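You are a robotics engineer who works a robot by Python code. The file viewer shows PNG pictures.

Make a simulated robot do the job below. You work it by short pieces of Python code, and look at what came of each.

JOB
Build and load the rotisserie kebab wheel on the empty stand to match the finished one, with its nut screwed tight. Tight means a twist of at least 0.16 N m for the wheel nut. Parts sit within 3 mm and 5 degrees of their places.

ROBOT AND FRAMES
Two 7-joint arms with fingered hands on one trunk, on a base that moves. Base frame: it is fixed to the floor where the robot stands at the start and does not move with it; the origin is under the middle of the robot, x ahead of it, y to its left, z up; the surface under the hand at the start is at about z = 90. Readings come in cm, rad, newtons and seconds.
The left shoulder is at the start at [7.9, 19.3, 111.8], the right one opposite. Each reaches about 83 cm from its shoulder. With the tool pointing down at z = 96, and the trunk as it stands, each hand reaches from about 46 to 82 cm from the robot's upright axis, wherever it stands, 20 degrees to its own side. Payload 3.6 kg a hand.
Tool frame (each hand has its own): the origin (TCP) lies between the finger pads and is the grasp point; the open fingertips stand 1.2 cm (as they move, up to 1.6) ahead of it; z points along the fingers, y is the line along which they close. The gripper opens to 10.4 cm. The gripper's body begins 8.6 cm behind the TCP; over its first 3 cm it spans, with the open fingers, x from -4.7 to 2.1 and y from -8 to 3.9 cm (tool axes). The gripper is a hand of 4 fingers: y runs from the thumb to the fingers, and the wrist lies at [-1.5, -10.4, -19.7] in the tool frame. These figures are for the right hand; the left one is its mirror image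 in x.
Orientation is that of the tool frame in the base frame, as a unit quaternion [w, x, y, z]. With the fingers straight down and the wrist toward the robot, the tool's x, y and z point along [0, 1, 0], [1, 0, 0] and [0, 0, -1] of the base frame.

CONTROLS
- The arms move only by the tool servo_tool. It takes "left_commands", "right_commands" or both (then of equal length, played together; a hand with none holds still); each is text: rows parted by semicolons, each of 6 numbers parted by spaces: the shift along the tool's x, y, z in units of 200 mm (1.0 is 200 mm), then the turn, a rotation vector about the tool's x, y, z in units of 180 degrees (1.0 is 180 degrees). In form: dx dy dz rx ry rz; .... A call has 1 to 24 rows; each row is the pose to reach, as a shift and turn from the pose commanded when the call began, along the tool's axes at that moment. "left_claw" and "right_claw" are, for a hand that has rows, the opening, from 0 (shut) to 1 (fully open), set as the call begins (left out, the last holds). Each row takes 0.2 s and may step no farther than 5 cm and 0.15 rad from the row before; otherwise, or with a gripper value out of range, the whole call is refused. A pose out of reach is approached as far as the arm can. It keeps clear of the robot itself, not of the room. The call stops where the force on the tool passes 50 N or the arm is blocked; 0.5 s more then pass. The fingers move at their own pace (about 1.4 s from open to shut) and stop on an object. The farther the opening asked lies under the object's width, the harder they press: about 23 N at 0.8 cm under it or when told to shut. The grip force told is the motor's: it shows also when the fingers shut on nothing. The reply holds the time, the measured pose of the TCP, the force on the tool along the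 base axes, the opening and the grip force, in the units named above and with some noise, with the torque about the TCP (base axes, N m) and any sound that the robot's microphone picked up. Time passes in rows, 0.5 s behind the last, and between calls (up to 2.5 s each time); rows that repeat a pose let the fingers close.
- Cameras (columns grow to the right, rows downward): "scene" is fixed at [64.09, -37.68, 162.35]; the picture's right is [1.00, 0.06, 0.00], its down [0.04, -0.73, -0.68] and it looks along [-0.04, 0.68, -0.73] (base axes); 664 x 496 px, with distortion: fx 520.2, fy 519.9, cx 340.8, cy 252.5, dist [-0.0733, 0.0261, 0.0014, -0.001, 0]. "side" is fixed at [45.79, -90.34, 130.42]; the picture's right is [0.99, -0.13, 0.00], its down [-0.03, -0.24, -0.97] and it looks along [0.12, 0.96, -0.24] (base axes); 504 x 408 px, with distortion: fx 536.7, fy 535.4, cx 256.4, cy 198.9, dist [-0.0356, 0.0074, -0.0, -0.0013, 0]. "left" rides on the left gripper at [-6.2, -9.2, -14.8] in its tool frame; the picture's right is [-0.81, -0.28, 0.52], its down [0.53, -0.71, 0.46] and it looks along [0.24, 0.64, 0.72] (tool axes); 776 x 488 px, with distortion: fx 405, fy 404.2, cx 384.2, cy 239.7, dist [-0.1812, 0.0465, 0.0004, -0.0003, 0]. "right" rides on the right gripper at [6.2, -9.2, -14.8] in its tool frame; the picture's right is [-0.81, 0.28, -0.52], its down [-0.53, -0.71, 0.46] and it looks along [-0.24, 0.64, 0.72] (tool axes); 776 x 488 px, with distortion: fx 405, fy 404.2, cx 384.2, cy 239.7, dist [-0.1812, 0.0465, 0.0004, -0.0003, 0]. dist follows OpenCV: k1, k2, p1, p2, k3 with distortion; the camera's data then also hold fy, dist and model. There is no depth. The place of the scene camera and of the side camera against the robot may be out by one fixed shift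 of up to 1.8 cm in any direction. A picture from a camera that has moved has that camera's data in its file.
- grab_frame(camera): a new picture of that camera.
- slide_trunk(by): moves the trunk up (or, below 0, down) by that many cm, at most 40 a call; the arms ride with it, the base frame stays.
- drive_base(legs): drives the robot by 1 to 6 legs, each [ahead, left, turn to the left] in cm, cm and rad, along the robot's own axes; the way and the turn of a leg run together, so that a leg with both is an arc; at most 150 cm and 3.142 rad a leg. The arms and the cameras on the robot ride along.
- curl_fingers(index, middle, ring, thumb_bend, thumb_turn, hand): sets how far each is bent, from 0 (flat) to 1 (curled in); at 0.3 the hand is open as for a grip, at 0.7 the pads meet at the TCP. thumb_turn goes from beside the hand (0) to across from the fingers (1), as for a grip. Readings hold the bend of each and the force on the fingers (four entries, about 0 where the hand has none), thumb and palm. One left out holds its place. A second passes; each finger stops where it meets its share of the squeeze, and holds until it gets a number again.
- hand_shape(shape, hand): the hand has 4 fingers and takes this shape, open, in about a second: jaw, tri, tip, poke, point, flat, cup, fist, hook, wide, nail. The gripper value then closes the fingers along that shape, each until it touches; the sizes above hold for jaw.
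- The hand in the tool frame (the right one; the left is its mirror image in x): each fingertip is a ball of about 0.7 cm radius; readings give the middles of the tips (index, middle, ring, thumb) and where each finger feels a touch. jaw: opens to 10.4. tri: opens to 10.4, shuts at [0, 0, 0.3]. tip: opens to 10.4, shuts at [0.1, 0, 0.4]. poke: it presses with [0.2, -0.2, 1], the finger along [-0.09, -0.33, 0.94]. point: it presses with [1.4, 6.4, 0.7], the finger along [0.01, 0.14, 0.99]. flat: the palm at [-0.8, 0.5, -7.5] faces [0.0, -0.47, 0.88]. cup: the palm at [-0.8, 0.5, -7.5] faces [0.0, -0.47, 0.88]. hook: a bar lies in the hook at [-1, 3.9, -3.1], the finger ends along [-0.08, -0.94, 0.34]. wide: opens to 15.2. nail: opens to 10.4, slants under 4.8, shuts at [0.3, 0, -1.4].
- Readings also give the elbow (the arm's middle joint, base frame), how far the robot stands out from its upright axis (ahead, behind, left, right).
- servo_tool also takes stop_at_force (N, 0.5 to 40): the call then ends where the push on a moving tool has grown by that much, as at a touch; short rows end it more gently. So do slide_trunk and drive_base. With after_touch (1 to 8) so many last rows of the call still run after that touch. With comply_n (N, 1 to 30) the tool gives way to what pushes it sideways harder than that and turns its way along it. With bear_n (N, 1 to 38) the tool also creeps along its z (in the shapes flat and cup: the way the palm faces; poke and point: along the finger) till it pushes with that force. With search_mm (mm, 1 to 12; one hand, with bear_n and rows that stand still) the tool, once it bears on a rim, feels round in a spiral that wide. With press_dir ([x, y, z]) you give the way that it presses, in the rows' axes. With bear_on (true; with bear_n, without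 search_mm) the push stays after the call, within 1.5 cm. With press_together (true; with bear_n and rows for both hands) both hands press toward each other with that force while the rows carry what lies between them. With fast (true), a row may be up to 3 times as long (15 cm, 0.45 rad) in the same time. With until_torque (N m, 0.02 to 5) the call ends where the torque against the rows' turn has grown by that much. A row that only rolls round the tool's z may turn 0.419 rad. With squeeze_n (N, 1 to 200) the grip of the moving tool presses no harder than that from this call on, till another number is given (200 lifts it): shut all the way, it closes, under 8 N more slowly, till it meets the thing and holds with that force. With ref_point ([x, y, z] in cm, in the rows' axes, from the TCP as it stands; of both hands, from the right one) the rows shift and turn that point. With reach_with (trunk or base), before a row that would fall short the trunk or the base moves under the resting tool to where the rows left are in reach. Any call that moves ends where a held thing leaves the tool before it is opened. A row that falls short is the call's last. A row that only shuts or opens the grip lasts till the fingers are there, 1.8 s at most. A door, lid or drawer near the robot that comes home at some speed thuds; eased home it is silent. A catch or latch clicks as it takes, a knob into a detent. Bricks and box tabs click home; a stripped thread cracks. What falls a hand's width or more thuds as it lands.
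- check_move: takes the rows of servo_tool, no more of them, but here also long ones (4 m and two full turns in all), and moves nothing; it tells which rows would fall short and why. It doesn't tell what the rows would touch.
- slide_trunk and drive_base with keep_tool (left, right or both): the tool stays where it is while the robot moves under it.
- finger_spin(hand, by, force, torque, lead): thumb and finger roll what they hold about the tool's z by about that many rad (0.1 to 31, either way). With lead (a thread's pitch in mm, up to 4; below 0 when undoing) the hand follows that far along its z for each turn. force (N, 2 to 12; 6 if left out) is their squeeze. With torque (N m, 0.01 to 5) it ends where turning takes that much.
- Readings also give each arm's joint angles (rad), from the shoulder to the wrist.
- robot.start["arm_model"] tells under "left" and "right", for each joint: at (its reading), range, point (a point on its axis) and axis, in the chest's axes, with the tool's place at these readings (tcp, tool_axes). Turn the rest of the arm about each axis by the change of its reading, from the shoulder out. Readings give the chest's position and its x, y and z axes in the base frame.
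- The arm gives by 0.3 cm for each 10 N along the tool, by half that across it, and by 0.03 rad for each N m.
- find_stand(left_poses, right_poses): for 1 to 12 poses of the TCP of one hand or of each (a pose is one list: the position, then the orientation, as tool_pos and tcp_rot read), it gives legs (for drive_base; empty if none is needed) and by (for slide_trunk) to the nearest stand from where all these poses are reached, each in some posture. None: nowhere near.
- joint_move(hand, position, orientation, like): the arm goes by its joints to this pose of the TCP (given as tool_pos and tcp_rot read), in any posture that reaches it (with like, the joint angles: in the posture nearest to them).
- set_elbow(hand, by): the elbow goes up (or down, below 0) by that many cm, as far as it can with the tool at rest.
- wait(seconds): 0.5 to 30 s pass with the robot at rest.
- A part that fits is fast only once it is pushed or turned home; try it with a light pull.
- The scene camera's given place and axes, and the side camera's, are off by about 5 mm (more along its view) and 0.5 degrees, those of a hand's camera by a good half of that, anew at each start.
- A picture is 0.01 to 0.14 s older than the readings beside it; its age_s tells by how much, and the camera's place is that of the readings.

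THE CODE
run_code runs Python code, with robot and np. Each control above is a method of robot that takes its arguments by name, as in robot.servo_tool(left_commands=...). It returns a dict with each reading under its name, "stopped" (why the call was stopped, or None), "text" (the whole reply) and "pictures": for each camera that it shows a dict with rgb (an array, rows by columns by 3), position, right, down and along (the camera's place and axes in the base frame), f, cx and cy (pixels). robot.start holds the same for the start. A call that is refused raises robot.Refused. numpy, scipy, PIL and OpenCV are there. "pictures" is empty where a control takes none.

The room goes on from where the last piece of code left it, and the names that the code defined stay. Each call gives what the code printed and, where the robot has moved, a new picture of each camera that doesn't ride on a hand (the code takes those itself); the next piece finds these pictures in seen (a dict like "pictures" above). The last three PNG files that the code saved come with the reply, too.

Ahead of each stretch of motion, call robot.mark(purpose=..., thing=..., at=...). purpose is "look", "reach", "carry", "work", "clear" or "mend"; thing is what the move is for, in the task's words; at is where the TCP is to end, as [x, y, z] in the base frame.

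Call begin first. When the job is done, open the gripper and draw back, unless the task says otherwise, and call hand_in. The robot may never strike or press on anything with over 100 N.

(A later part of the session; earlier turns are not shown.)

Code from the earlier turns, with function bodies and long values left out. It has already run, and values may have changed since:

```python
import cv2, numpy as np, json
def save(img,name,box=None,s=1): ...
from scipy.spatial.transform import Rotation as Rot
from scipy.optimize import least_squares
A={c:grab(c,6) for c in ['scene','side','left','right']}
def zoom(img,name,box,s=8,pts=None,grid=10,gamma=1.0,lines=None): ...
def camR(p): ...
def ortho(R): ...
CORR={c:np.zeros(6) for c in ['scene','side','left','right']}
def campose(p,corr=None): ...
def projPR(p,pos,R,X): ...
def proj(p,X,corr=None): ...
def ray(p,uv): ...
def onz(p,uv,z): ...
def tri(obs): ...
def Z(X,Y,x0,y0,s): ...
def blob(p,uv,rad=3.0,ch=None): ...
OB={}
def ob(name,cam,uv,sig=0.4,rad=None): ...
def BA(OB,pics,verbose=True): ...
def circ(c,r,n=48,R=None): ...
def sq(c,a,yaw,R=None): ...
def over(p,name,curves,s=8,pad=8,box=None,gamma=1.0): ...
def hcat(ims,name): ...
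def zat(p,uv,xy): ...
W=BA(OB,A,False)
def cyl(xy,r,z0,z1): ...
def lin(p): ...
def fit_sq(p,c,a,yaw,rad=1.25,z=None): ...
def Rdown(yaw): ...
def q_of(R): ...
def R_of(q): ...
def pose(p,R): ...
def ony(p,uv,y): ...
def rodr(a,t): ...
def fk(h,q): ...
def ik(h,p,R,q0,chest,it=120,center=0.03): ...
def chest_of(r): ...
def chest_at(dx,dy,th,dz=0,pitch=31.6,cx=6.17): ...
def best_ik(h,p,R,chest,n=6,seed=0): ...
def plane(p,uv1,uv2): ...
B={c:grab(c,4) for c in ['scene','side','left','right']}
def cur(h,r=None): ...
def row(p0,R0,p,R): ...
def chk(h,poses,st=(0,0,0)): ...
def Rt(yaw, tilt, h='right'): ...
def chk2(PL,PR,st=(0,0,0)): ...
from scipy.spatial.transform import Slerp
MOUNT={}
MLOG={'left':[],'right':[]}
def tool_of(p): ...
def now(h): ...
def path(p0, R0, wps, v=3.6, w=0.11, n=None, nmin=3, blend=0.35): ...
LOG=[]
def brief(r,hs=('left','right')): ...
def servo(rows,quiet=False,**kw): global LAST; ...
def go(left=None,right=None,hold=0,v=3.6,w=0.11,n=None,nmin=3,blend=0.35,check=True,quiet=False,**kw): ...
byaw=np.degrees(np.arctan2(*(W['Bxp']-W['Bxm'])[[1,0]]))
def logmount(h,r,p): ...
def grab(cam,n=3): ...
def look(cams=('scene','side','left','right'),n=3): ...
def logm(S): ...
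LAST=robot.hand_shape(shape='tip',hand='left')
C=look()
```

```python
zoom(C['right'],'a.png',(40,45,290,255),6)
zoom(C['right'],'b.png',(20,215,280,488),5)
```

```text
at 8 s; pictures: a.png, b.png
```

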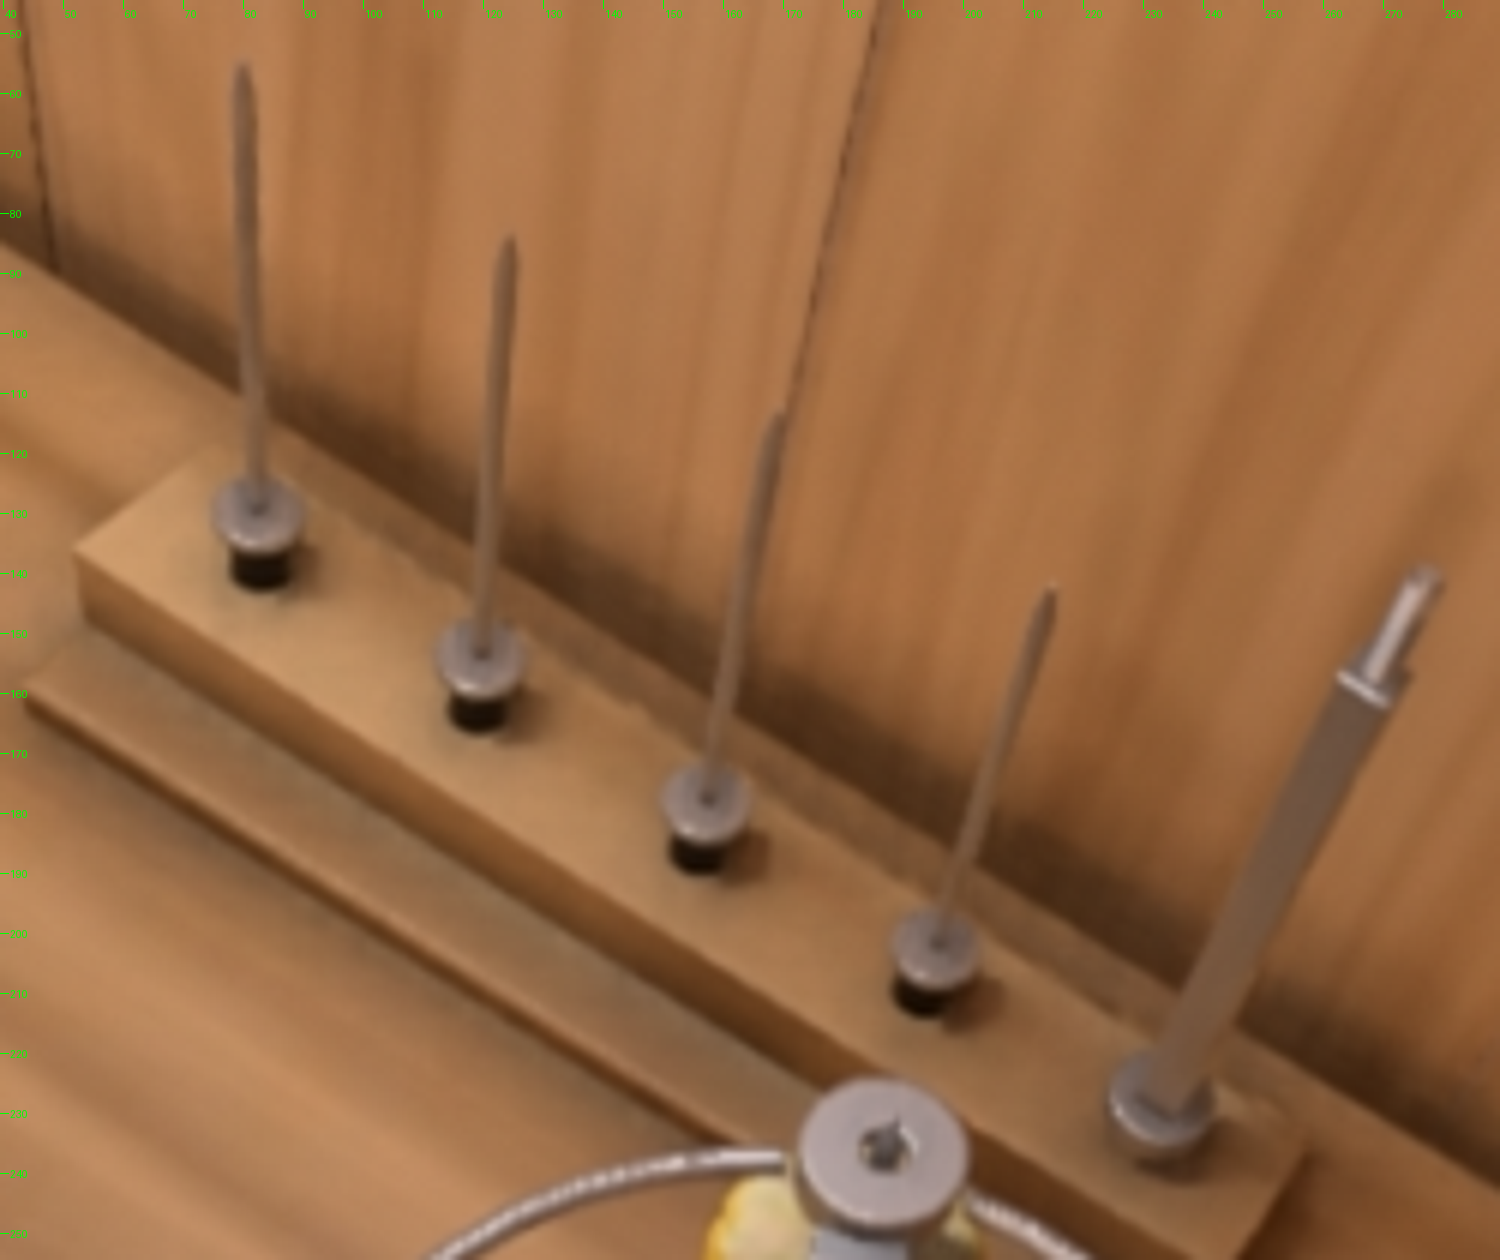

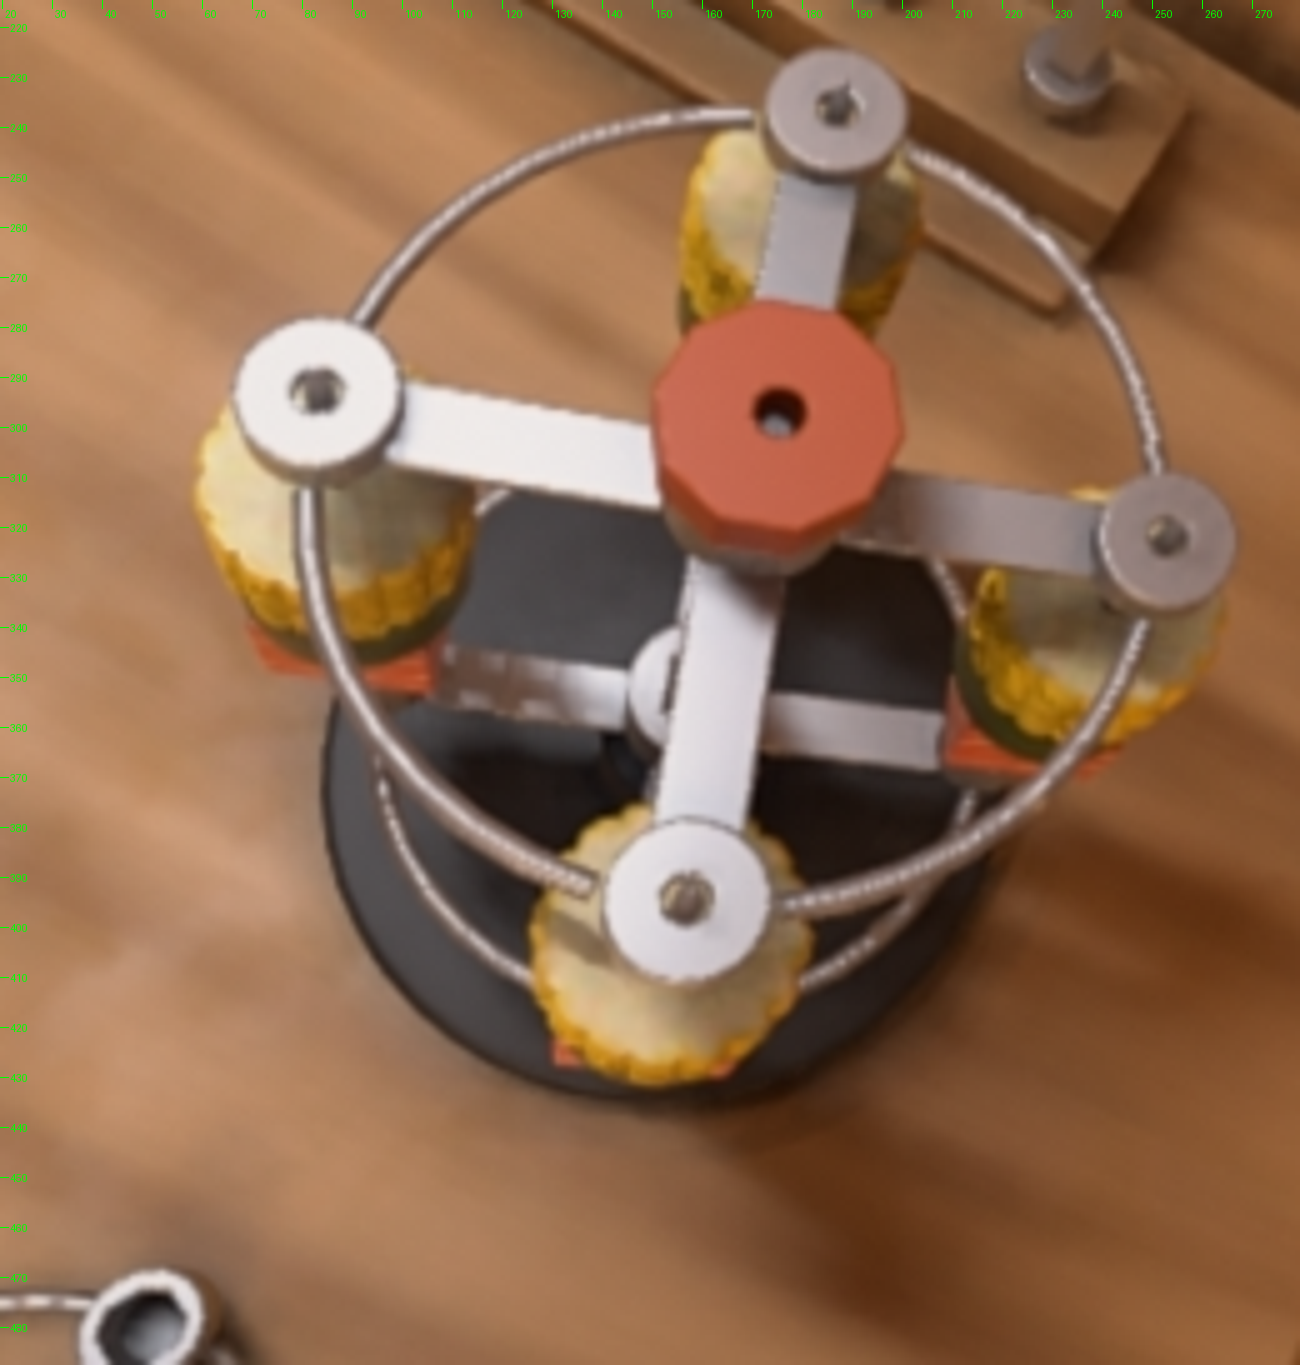

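```python
PICS=dict(A); 
def addpic(key,p): PICS[key]=p; p['key']=key; p['pc']=np.zeros(6)
for c in A: addpic(c,A[c])
addpic('Bl',B['left']); addpic('Br',B['right']); addpic('Cl',C['left']); addpic('Cr',C['right'])
def ob2(key,d,org=(0,0,1),sig=0.5):
    for n,xy in d.items(): OB.setdefault(n,{})[key]=(Z(*xy,*org) if org!=(0,0,1) else np.array(xy,float),sig)
def auto(key,names,rcm=0.45,maxd=3.5,sig=0.25):
    p=PICS[key]; out={}
    for n in names:
        uv=proj(p,W[n])[0]; s=p['f']/np.linalg.norm(W[n]-p['position'])
        if not(8<uv[0]<p['rgb'].shape[1]-8 and 8<uv[1]<p['rgb'].shape[0]-8): continue
        u2=blob(p,uv,max(2.6,s*(rcm if n!='stand' else 1.0)))
        if np.linalg.norm(u2-uv)<maxd: OB[n][key]=(u2,sig); out[n]=np.round(u2-uv,1).tolist()
    print(key,out)
auto('Bl',['C1','C2','C3','Z2','Z3','Z4','M1','stand']); auto('Bl',['T0','Txp','Txm','Typ','Tym','nut'],0.6)
auto('Br',['C2','C3','stand','Rnut']); auto('Br',['Txp','Tym'],0.6)
ob2('Cl',dict(Bym=(820,135),Bxm=(1103,829),Byp=(273,1087)),(295,295,6),0.5)
ob2('Cl',dict(Rd=(880,108),Ra=(30,420),Rb=(48,198)),(0,0,5),1.0)
ob2('Cr',dict(K1=(258,509),K2=(482,654),K3=(707,798),K4=(937,942),K1t=(243,62),K2t=(512,234),K3t=(782,410),K4t=(1054,587),Stop=(1427,576),rk5=(74,549),rk2=(1312,1150)),(40,45,6),0.6)
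ob2('Cr',dict(Ra=(318,391),Rb=(837,107),Rc=(1166,537),Rd=(686,898),Rnut=(780,412),Bxp=(148,1328)),(20,215,5),0.4)
for n in ['Ra','Rb','Rc','Rd']:
    for k in ['scene','right']:
        if k in OB[n]: OB[n][k]=(OB[n][k][0],1.0)
def campose(p,corr=None,pc=None):
    c=(CORR[p['cam']] if corr is None else corr)+(p.get('pc',0) if pc is None else pc)
    if 'R0' not in p: p['R0']=ortho(camR(p))
    R=p['R0']; pos=np.array(p['position'],float)+R.T@c[:3]
    return pos,Rot.from_rotvec(c[3:6]).as_matrix().T@R
CAMS=['scene','side','left','right']
LEVEL=[['Z1','Z2','Z3','Z4'],['C1','C2','C3','C4'],['Txp','Txm','Typ','Tym'],['Bxp','Bxm','Byp','Bym'],['K1','K2','K3','K4'],['K1t','K2t','K3t','K4t'],['Ra','Rb','Rc','Rd'],['tNL','tNR','tFL']]
PLUMB=[('K%d'%i,'K%dt'%i) for i in range(1,5)]
def BA(verbose=True,sp=0.02,sr=0.0007):
    global W
    names=[n for n in OB if len(OB[n])>=2]; ix={n:i for i,n in enumerate(names)}
    keys=[k for k in PICS if PICS[k]['cam'] in('left','right')]
    X0=np.array([W[n] if n in W else tri([(PICS[c],OB[n][c][0]) for c in OB[n]])[0] for n in names])
    per={k:([ix[n] for n in names if k in OB[n]],np.array([OB[n][k][0] for n in names if k in OB[n]]),np.array([OB[n][k][1] for n in names if k in OB[n]])) for k in PICS}
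    nk=6*len(keys)
    def res(x):
        Cc=x[:24].reshape(4,6); sh=x[24:27]; PC=x[27:27+nk].reshape(-1,6); X=x[27+nk:].reshape(-1,3); out=[]
        for k,(ii,uv,s) in per.items():
            if not ii: continue
            p=PICS[k]; pos,R=campose(p,Cc[CAMS.index(p['cam'])],PC[keys.index(k)] if k in keys else 0)
            out.append(((projPR(p,pos,R,X[ii])-uv)/s[:,None]).ravel())
        for i,c in enumerate(CAMS):
            if i<2: out+= [(Cc[i,:3]-camR(PICS[c])@sh)/np.array([.4,.4,.7]),Cc[i,3:]/0.007]
            else: out+=[Cc[i,:3]/np.array([.2,.2,.35]),Cc[i,3:]/0.004]
        out+=[sh/1.0,(PC/np.r_[[sp]*3,[sr]*3]).ravel()]
        for L in LEVEL:
            z=X[[ix[n] for n in L if n in ix],2]; out.append((z-z.mean())/0.02)
        for a,b in PLUMB: out.append((X[ix[a],:2]-X[ix[b],:2])/0.05)
        return np.concatenate(out)
    s=least_squares(res,np.r_[np.concatenate([CORR[c] for c in CAMS]),np.zeros(3),np.concatenate([PICS[k]['pc'] for k in keys]),X0.ravel()],loss='soft_l1',x_scale='jac',max_nfev=40)
    for i,c in enumerate(CAMS): CORR[c]=s.x[6*i:6*i+6].copy()
    for i,k in enumerate(keys): PICS[k]['pc']=s.x[27+6*i:33+6*i].copy()
    W.update(dict(zip(names,s.x[27+nk:].reshape(-1,3))))
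    print('cost',s.cost,'n',len(s.fun)); print(np.round(s.x[:24].reshape(4,6),4))
    for k in keys:
        ii,uv,sg=per[k]
        if ii: print(k,np.round(PICS[k]['pc'],4),'rms',np.round(np.sqrt(np.mean((proj(PICS[k],[W[names[i]] for i in ii])-uv)**2)),2))
    if verbose:
        for n in names: print(n,np.round(W[n],2),{c:np.round(proj(PICS[c],W[n])[0]-OB[n][c][0],1).tolist() for c in OB[n] if np.abs(proj(PICS[c],W[n])[0]-OB[n][c][0]).max()>0.7})
BA()
```

```text
Bl {'C1': [-1.0, -1.1], 'C2': [-0.9, -0.9], 'C3': [-0.8, -0.7], 'Z2': [-1.0, -0.8], 'Z3': [-0.9, -0.9], 'Z4': [-0.8, -1.0], 'M1': [-1.0, -0.9], 'stand': [-1.1, -0.6]}
Bl {'T0': [-1.2, -1.1], 'Txp': [-1.3, -1.1], 'Txm': [-1.4, -1.4], 'Typ': [-1.3, -1.1], 'Tym': [-1.5, -1.1]}
Br {'C2': [-0.2, -0.1], 'C3': [-0.6, -0.3], 'stand': [-0.1, -0.2], 'Rnut': [-0.1, -0.6]}
Br {'Txp': [0.2, -0.1], 'Tym': [0.5, -0.1]}
cost 29.649103568843486 n 402
[[ 0.724  1.298 -0.419 -0.005  0.009 -0.001]
 [ 0.773  0.628 -0.575  0.002  0.003 -0.001]
 [-0.053 -0.146  0.446 -0.003 -0.004 -0.   ]
 [-0.246  0.045  0.496 -0.002  0.001 -0.001]]
left [-0.006 -0.002  0.029  0.    -0.001 -0.   ] rms 0.26
right [-0.001 -0.004  0.013  0.001  0.    -0.001] rms 0.24
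Bl [ 0.005  0.007 -0.02  -0.001  0.001  0.   ] rms 0.07
Br [ 0.003 -0.003 -0.007 -0.     0.     0.   ] rms 0.11
Cl [ 0.001 -0.006 -0.001  0.    -0.    -0.   ] rms 0.18
Cr [-0.004  0.007 -0.003 -0.001 -0.     0.   ] rms 0.19
Z1 [50.   60.33 92.99] {}
Z2 [51.4  54.25 92.99] {}
Z3 [57.89 51.58 92.99] {}
Z4 [66.52 54.   92.99] {}
C1 [52.76 47.74 93.59] {}
C2 [61.73 44.46 93.6 ] {}
C3 [68.44 46.03 93.59] {}
C4 [61.12 64.48 93.6 ] {}
M1 [54.07 41.65 93.77] {}
stand [62.96 27.97 94.56] {}
tNL [50.6  38.42 90.68] {}
tNR [74.12 42.55 90.69] {}
tFL [45.7  67.05 90.69] {}
nut [31.12 40.58 91.73] {}
T0 [38.54 26.82 91.53] {}
Txm [32.76 27.32 90.8 ] {}
Txp [44.34 26.29 90.8 ] {}
Typ [39.07 32.61 90.8 ] {}
Tym [38.03 21.01 90.8 ] {}
B0 [45.57 -3.68 92.12] {}
Bxm [39.84 -4.66 92.39] {}
Bxp [51.3  -2.66 92.39] {}
Byp [44.58  2.08 92.39] {}
Bym [46.56 -9.39 92.39] {}
Rnut [ 65.21  -3.08 113.28] {}
K1 [79.2  22.67 95.48] {'left': [-1.1, -0.1]}
K2 [80.12 17.21 95.48] {}
K3 [81.02 11.78 95.48] {}
K4 [81.93  6.35 95.48] {}
Stop [ 82.86   0.91 111.95] {}
K1t [ 79.22  22.67 106.9 ] {}
K2t [ 80.13  17.2  106.9 ] {}
K3t [ 81.03  11.75 106.89] {'side': [0.0, -0.8]}
K4t [ 81.94   6.33 106.9 ] {}
rk1 [81.32 -2.46 93.52] {}
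rk2 [85.08 -1.88 93.6 ] {}
rk5 [76.7  25.18 93.69] {}
Ra [ 62.2    1.88 110.9 ] {}
Rb [ 70.19  -0.06 110.9 ] {'right': [-1.0, 0.3]}
Rc [ 68.18  -8.   110.9 ] {}
Rd [ 60.24  -6.06 110.89] {}
at 8 s; pictures: none, as the robot has not moved
```

```python
tz=90.0
b0=np.mean([W[k] for k in ['Bxp','Bxm','Byp','Bym']],0); b0[2]=91.45
Rg=Rt(-35,30,'left'); pg=b0-Rg@np.array([0,0,0.36]); print(pg)
r=go(left=[(pg+[0,0,4],Rg),(pg,Rg)],v=2.0,hold=1)
D=look(('scene','side','left')); logm(D); print(tool_of(D['left']))
tp,tR=tool_of(D['left']); tips=tp+np.array(LAST['left_fingertips'])@tR.T; print(tips)
hcat([zoom(D['side'],None,(135,250,235,325),8,pts=proj(D['side'],tips)),zoom(D['scene'],None,(170,340,270,445),7,pts=proj(D['scene'],tips))],'a.png')
zoom(D['left'],'b.png',(200,150,600,488),3,pts=proj(D['left'],np.array([W[k] for k in ['B0','Bxp','Bxm','Byp','Bym']])),grid=50)
```

```text
[45.67  -3.51  91.762]
left pos [45.83, -3.42, 91.84] F [0.5, 0.5, 0.7] M [-0.02, 0.01, 0.02] w 4.62 grip 0.1 ff [0.0, 0.0, 0.1, 0.1, 0.1, 0.1] q [-1.07, 2.57, 0.98, 1.84, 1.31, -0.23, 0.99] elb [33.33, 34.08, 122.87]
t 10.5 stopped None ["left joints allow a turn about the tool's z of: [0.0, -0.349]"]
(array([45.756, -3.571, 91.759]), array([[ 0.499,  0.818, -0.286],
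       [ 0.707, -0.575, -0.413],
       [-0.502,  0.004, -0.865]]))
[[48.124 -5.422 91.386]
 [47.219 -0.716 95.359]
 [48.037  0.866 95.271]
 [43.096 -1.948 91.54 ]]
at 10 s; pictures: scene, side, a.png, b.png
```

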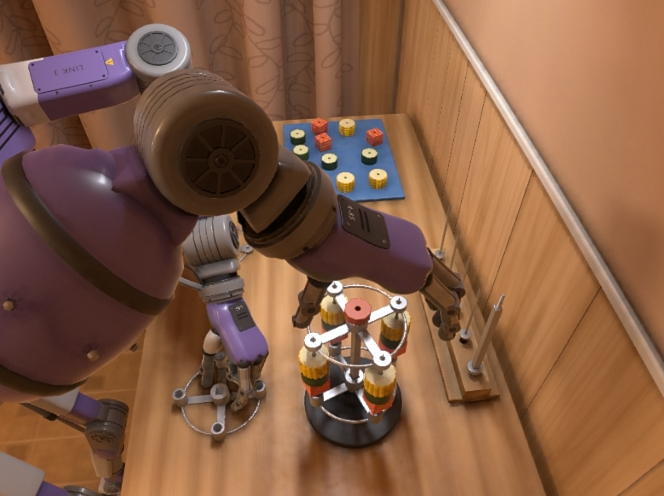

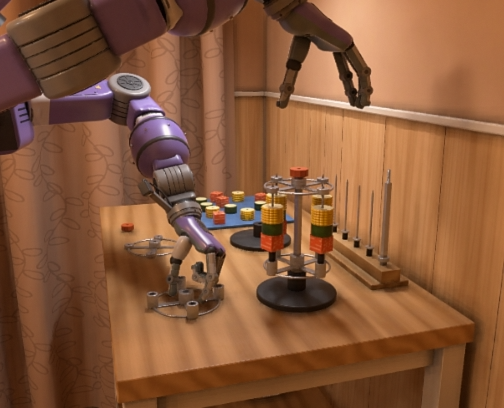

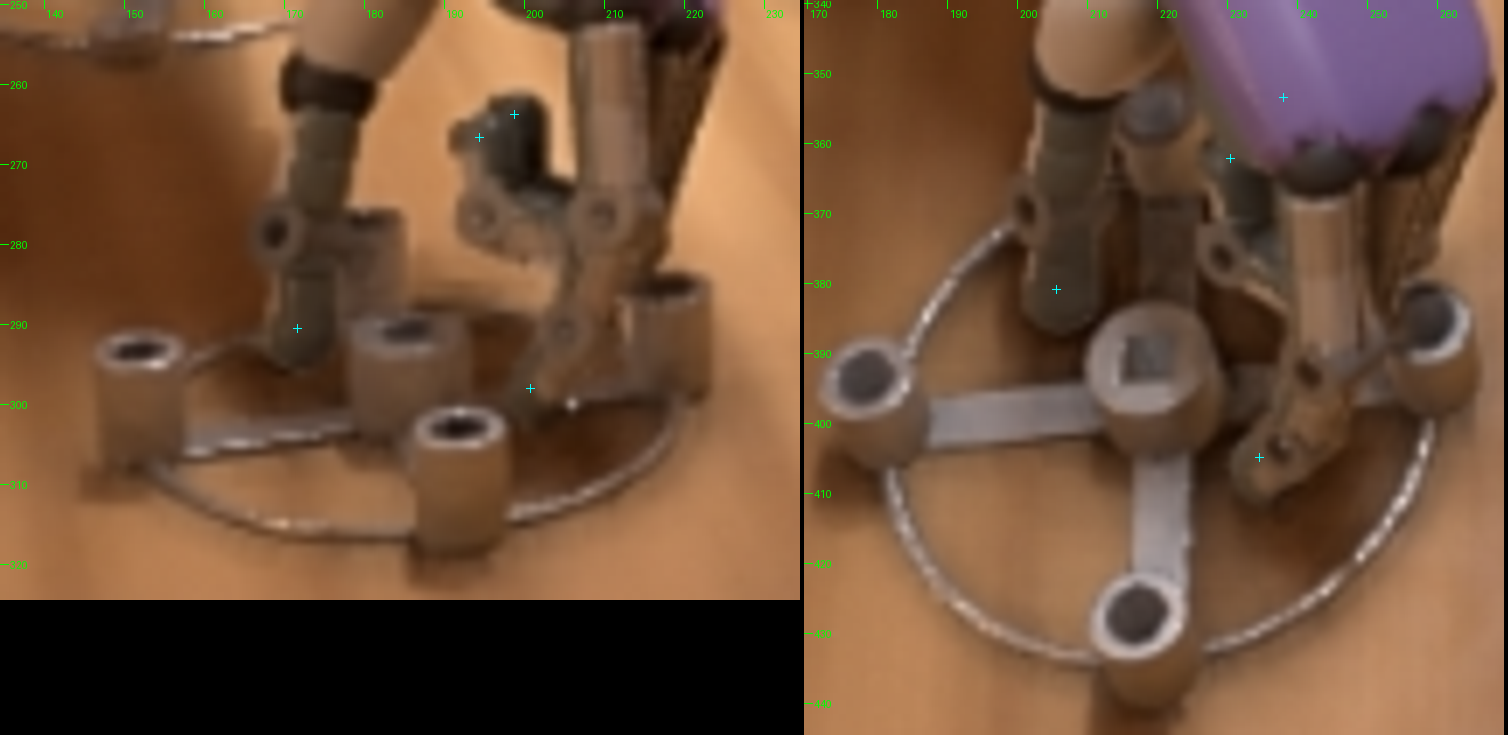

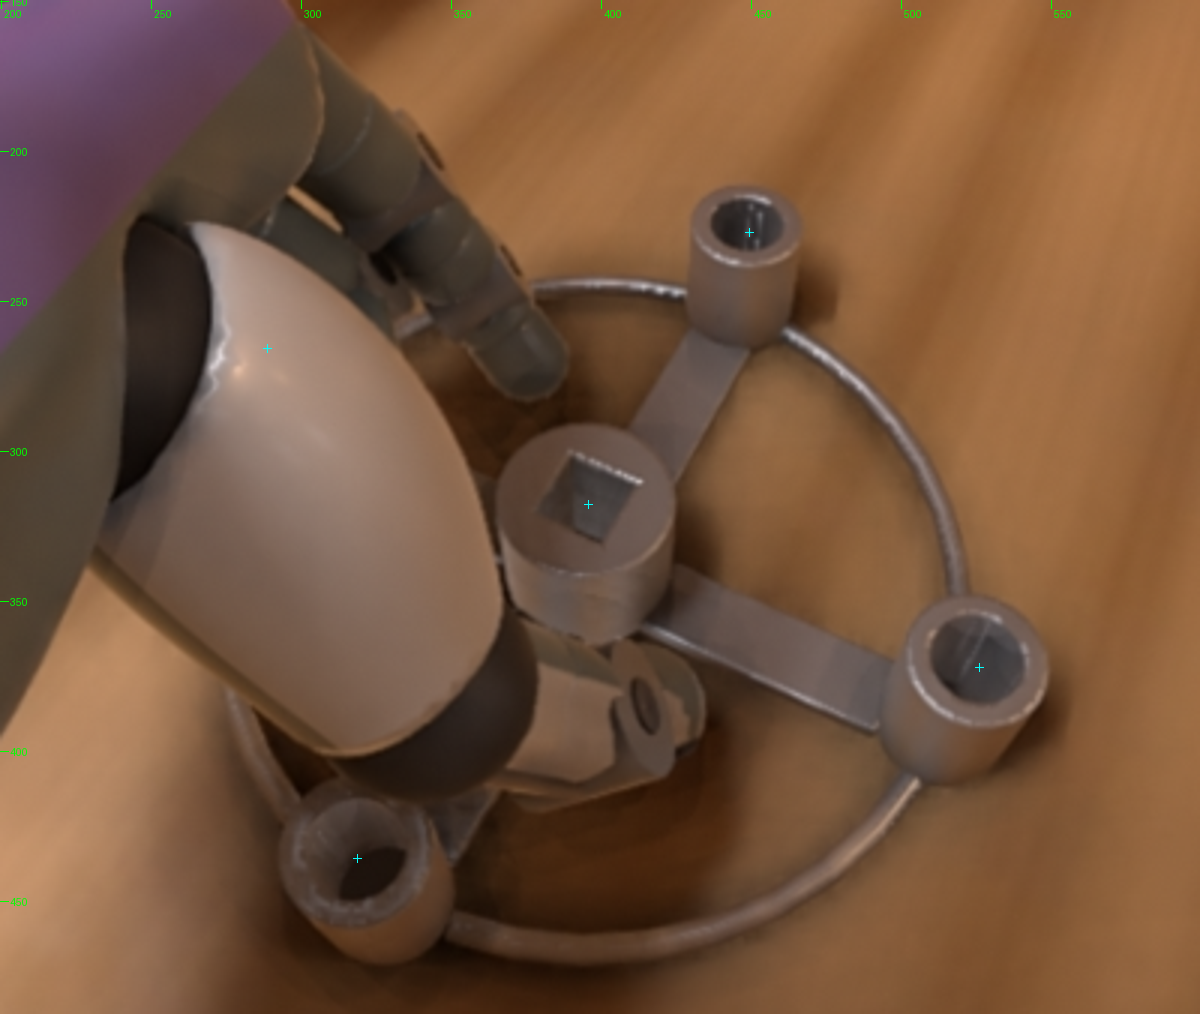

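```python
addpic('Dl',D['left']); ob2('Dl',dict(Bym=(747,224),Bxm=(977,659),Byp=(355,852),B0=(588,497)),(200,150,3),0.6)
ZR='0 0 0 0 0 0'
robot.mark(purpose='carry',thing='lower wheel',at=[47,28,120])
r=servo({'left':[ZR]},left_claw=0.0,squeeze_n=18)
print(LAST['left_fingertips'])
E0=look(('left',))
p,R=now('left')
r=go(left=[(p+[0,0,7],R)],v=2.0)
E=look(('scene','side','left')); logm(E)
hcat([zoom(E0['left'],None,(250,180,580,488),2),zoom(E['left'],None,(250,180,580,488),2)],'a.png')
zoom(E['side'],'b.png',(125,200,245,325),8)
BA(False)
```

```text
left pos [45.83, -3.41, 91.8] F [1.0, -0.3, -0.1] M [-0.02, -0.02, -0.01] w 2.32 grip 18.2 ff [11.8, 0.1, 0.0, 0.0, 11.7, 0.0] q [-1.07, 2.57, 0.98, 1.84, 1.31, -0.23, 0.99] elb [33.33, 34.08, 122.87]
t 12.0 stopped None ["left joints allow a turn about the tool's z of: [0.0, -0.349]"]
[[-0.14, 1.59, 0.36], [0.87, -0.31, -4.89], [2.46, -0.66, -5.69], [0.04, -1.93, 0.29]]
left pos [45.78, -3.5, 98.6] F [0.3, 0.4, -1.1] M [-0.02, -0.02, 0.0] w 2.12 grip 18.5 ff [15.2, 0.1, 0.0, 0.1, 15.2, 0.1] q [-0.91, 2.53, 1.01, 1.92, 1.56, -0.31, 0.86] elb [32.02, 35.45, 127.38]
t 13.5 stopped None ["left joints allow a turn about the tool's z of: [0.0, 0.0]"]
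cost 32.789724778024926 n 416
[[ 0.734  1.209 -0.455 -0.005  0.009 -0.001]
 [ 0.789  0.501 -0.552  0.002  0.003 -0.001]
 [-0.03  -0.118  0.403 -0.002 -0.004 -0.001]
 [-0.21  -0.005  0.436 -0.002  0.001 -0.001]]
left [-0.007 -0.005  0.028  0.    -0.001 -0.   ] rms 0.26
right [ 0.002 -0.003  0.013  0.001  0.    -0.001] rms 0.28
Bl [ 0.005  0.008 -0.021 -0.001  0.001  0.   ] rms 0.07
Br [ 0.003 -0.003 -0.006 -0.     0.     0.   ] rms 0.11
Cl [-0.005 -0.03   0.001  0.001 -0.     0.   ] rms 0.19
Cr [-0.006  0.006 -0.004 -0.001 -0.     0.   ] rms 0.19
Dl [ 0.007  0.018 -0.002 -0.     0.     0.   ] rms 0.27
at 14 s; pictures: scene, side, a.png, b.png
```

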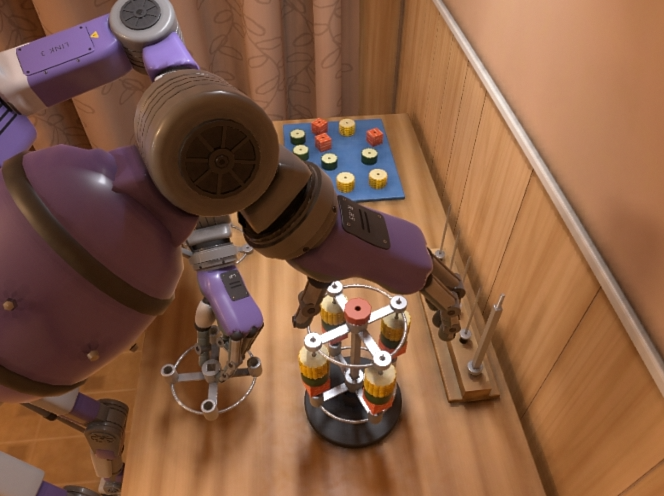

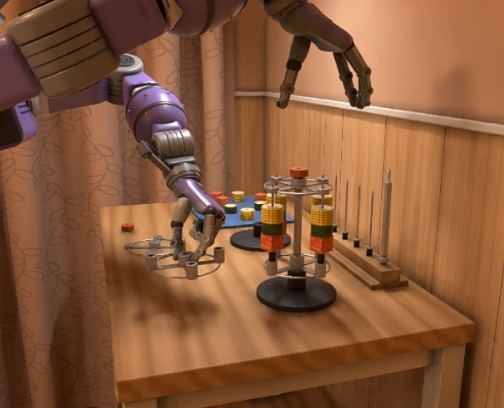

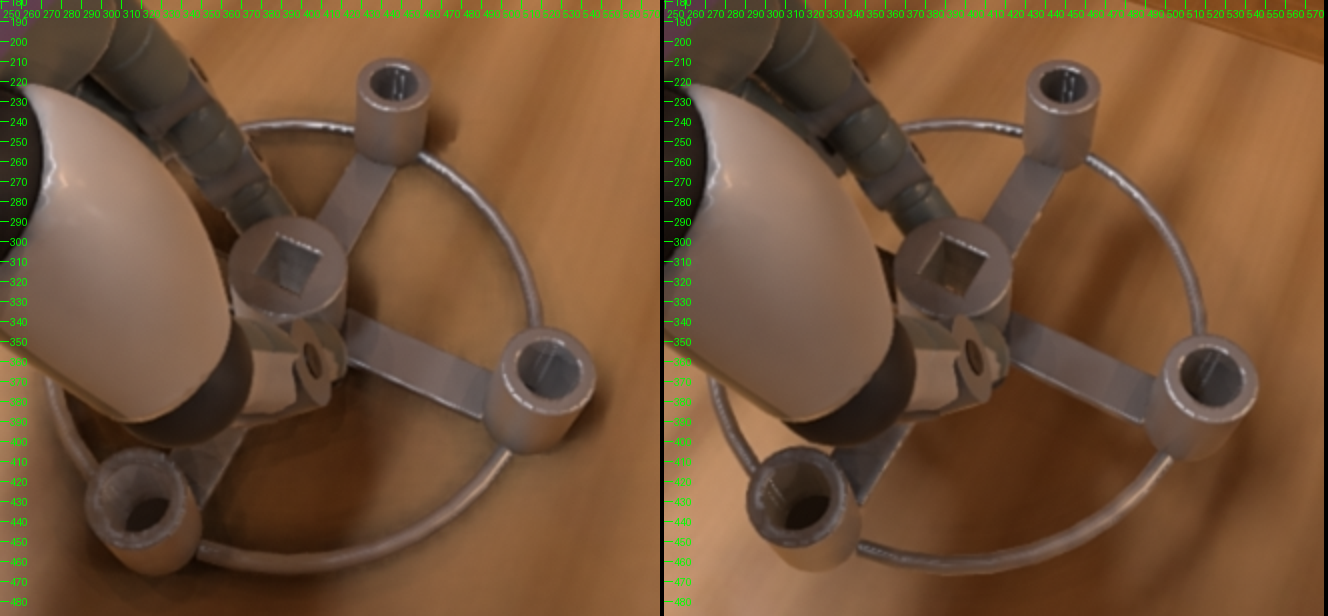

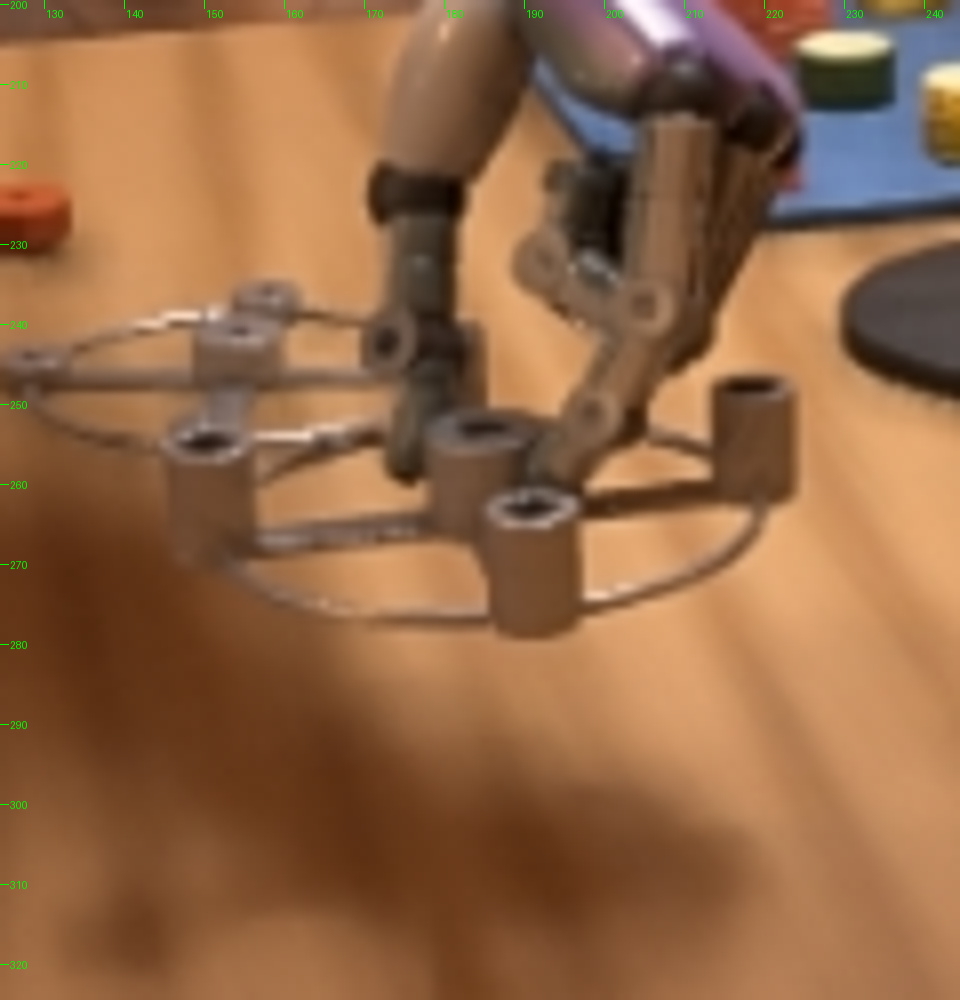

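```python
def virt(h,p,R):
    mp,mR=MOUNT[h]; Rc=(R@mR).T; q=dict(A[h]); q.update(position=np.array(p)+R@mp,right=Rc[0],down=Rc[1],along=Rc[2],pc=np.zeros(6)); q.pop('R0',None); return q
print(W['stand'],W['Stop'])
for p in [(58,46,108),(62,46,106),(64,44,104),(66,46,106),(60,42,104),(56,44,112)]:
    q=virt('left',p,Rt(-27,30,'left')); print(p,proj(q,[W['stand'],W['stand']+[0,0,5],W['stand']+[0,0,18]]).round().tolist(),np.linalg.norm(q['position']-W['stand']).round())
for p in [(62,46,106)]:
    PL=[([46,10,108],Rt(-33,30,'left')),(np.array(p)-[10,12,-2],Rt(-27,30,'left'))]
    print(chk2(PL,None))
PL=[([62,46,108],Rt(-27,30,'left'))]*5
PR=[([82.8,0.9,116],Rdown(9.5)),([82.8,0.9,106],Rdown(9.5)),([82.8,0.9,112],Rdown(9.5)),([63,28,112],Rdown(17.7)),([63,28,106],Rdown(17.7))]
for st in [(10,12,0),(11,12,0),(12,12,0)]: print(st,chk2(PL,PR,st))
```

```text
[62.949 27.95  94.655] [ 82.851   0.916 112.047]
(58, 46, 108) [[497.0, 242.0], [507.0, 204.0], [538.0, 59.0]] 40.0
(62, 46, 106) [[537.0, 251.0], [552.0, 210.0], [604.0, 50.0]] 37.0
(64, 44, 104) [[551.0, 262.0], [569.0, 218.0], [635.0, 36.0]] 34.0
(66, 46, 106) [[577.0, 277.0], [597.0, 237.0], [671.0, 76.0]] 37.0
(60, 42, 104) [[496.0, 249.0], [507.0, 204.0], [546.0, 21.0]] 34.0
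(56, 44, 112) [[464.0, 267.0], [469.0, 235.0], [488.0, 112.0]] 42.0
every row is in reach
(10, 12, 0) every row is in reach
(11, 12, 0) every row is in reach
(12, 12, 0) every row is in reach
at 14 s; pictures: scene, side
```

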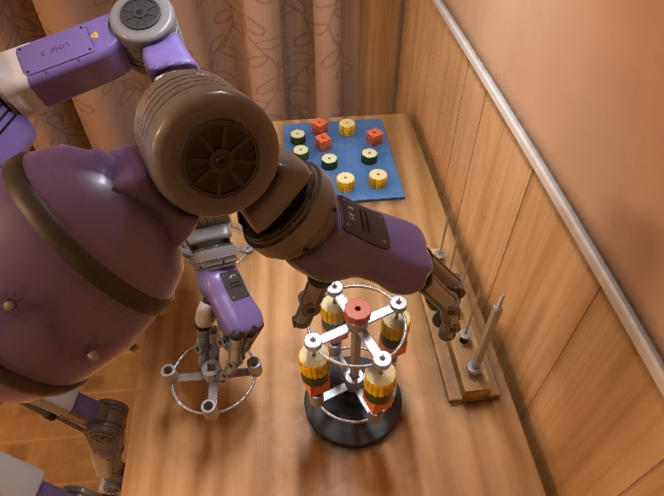

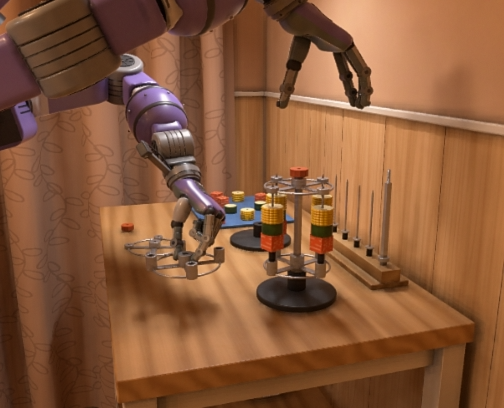

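```python
robot.mark(purpose='carry',thing='lower wheel',at=[63,46,107])
r=go(left=[([46,10,106],Rt(-33,30,'left')),([52,34,107],Rt(-27,30,'left'))])
robot.mark(purpose='reach',thing='square shaft in the rack',at=[82.85,0.9,106])
LAST=robot.hand_shape(shape='tri',hand='right'); print(LAST['right_fingertips'],LAST['right_bend'])
LAST=robot.drive_base(legs=[[11,12,0]]); print(LAST['text'])
F=look(); logm(F)
pts=np.array(list(W.values()))
zoom(F['left'],'a.png',(0,0,776,488),2,pts=proj(F['left'],pts),grid=50)
zoom(F['right'],'b.png',(0,0,776,488),2,pts=proj(F['right'],pts),grid=50)
```

```text
left pos [52.12, 34.11, 106.89] F [0.8, -0.4, -1.4] M [0.02, 0.03, 0.0] w 2.12 grip 18.1 ff [15.8, 0.1, 0.1, 0.0, 15.8, 0.0] q [-0.89, 1.93, 1.22, 1.29, 2.43, -1.12, -0.44] elb [19.11, 47.63, 124.66]
t 16.8 stopped None ["left joints allow a turn about the tool's z of: [0.873, -2.443]"]
[[0.92, 5.81, 0.33], [-0.9, 5.89, 0.41], [-2.57, -0.67, -5.16], [-0.06, -6.01, 0.31]] [0.31, 0.3, 0.93, 0.3, 0.97]
t: 19.2
left_tool_pos: [63.31, 46.5, 106.81]
left_tcp_rot: [0.135, 0.823, 0.504, -0.223]
left_ft_force: [0.4, -0.3, -2.1]
left_moment: [-0.07, 0.01, -0.02]
left_width: 2.12
left_grip_force: 17.8
left_shape: tip
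left_bend: [0.63, 1.0, 1.0, 0.62, 1.0]
left_finger forces: [15.8, 0.0, 0.1, 0.0, 15.9, 0.1]
left_fingertips: [[0.08, 1.57, 0.35], [0.92, -0.28, -5.93], [2.52, -0.43, -6.54], [0.03, -1.77, 0.35]]
left_touch: [[-0.12, 1.2, 0.43], -, -, [-0.08, -1.41, 0.37]]
left_joint angles: [-0.89, 1.93, 1.215, 1.29, 2.429, -1.124, -0.435]
left_elbow: [30.35, 59.72, 124.73]
right_tool_pos: [77.44, 0.57, 125.04]
right_tcp_rot: [0.001, 0.648, 0.762, 0.0]
right_ft_force: [0.6, 1.2, 0.6]
right_moment: [-0.04, 0.01, 0.0]
right_width: 10.21
right_grip_force: 0.1
right_shape: tri
right_bend: [0.31, 0.3, 0.95, 0.3, 0.97]
right_finger forces: [0.0, 0.0, 0.1, 0.1, 0.0, 0.0]
right_fingertips: [[0.92, 5.81, 0.33], [-0.9, 5.89, 0.41], [-2.5, -0.72, -5.48], [-0.06, -6.01, 0.31]]
right_joint angles: [2.309, 0.403, -1.377, 1.011, -1.765, 1.424, -2.686]
right_elbow: [44.86, -16.65, 132.57]
trunk travel left (down, up): [-45.0, 8.6]
robot x, y, heading: [10.89, 12.23, -0.001]
stands out: [74.1, 26.0, 58.3, 35.7]
chest position: [15.26, 12.55, 122.95]
chest axes: [[0.9187, -0.0008, -0.395], [-0.0001, 1.0, -0.0023], [0.395, 0.0021, 0.9187]]
at 19 s; pictures: scene, side, a.png, b.png
```

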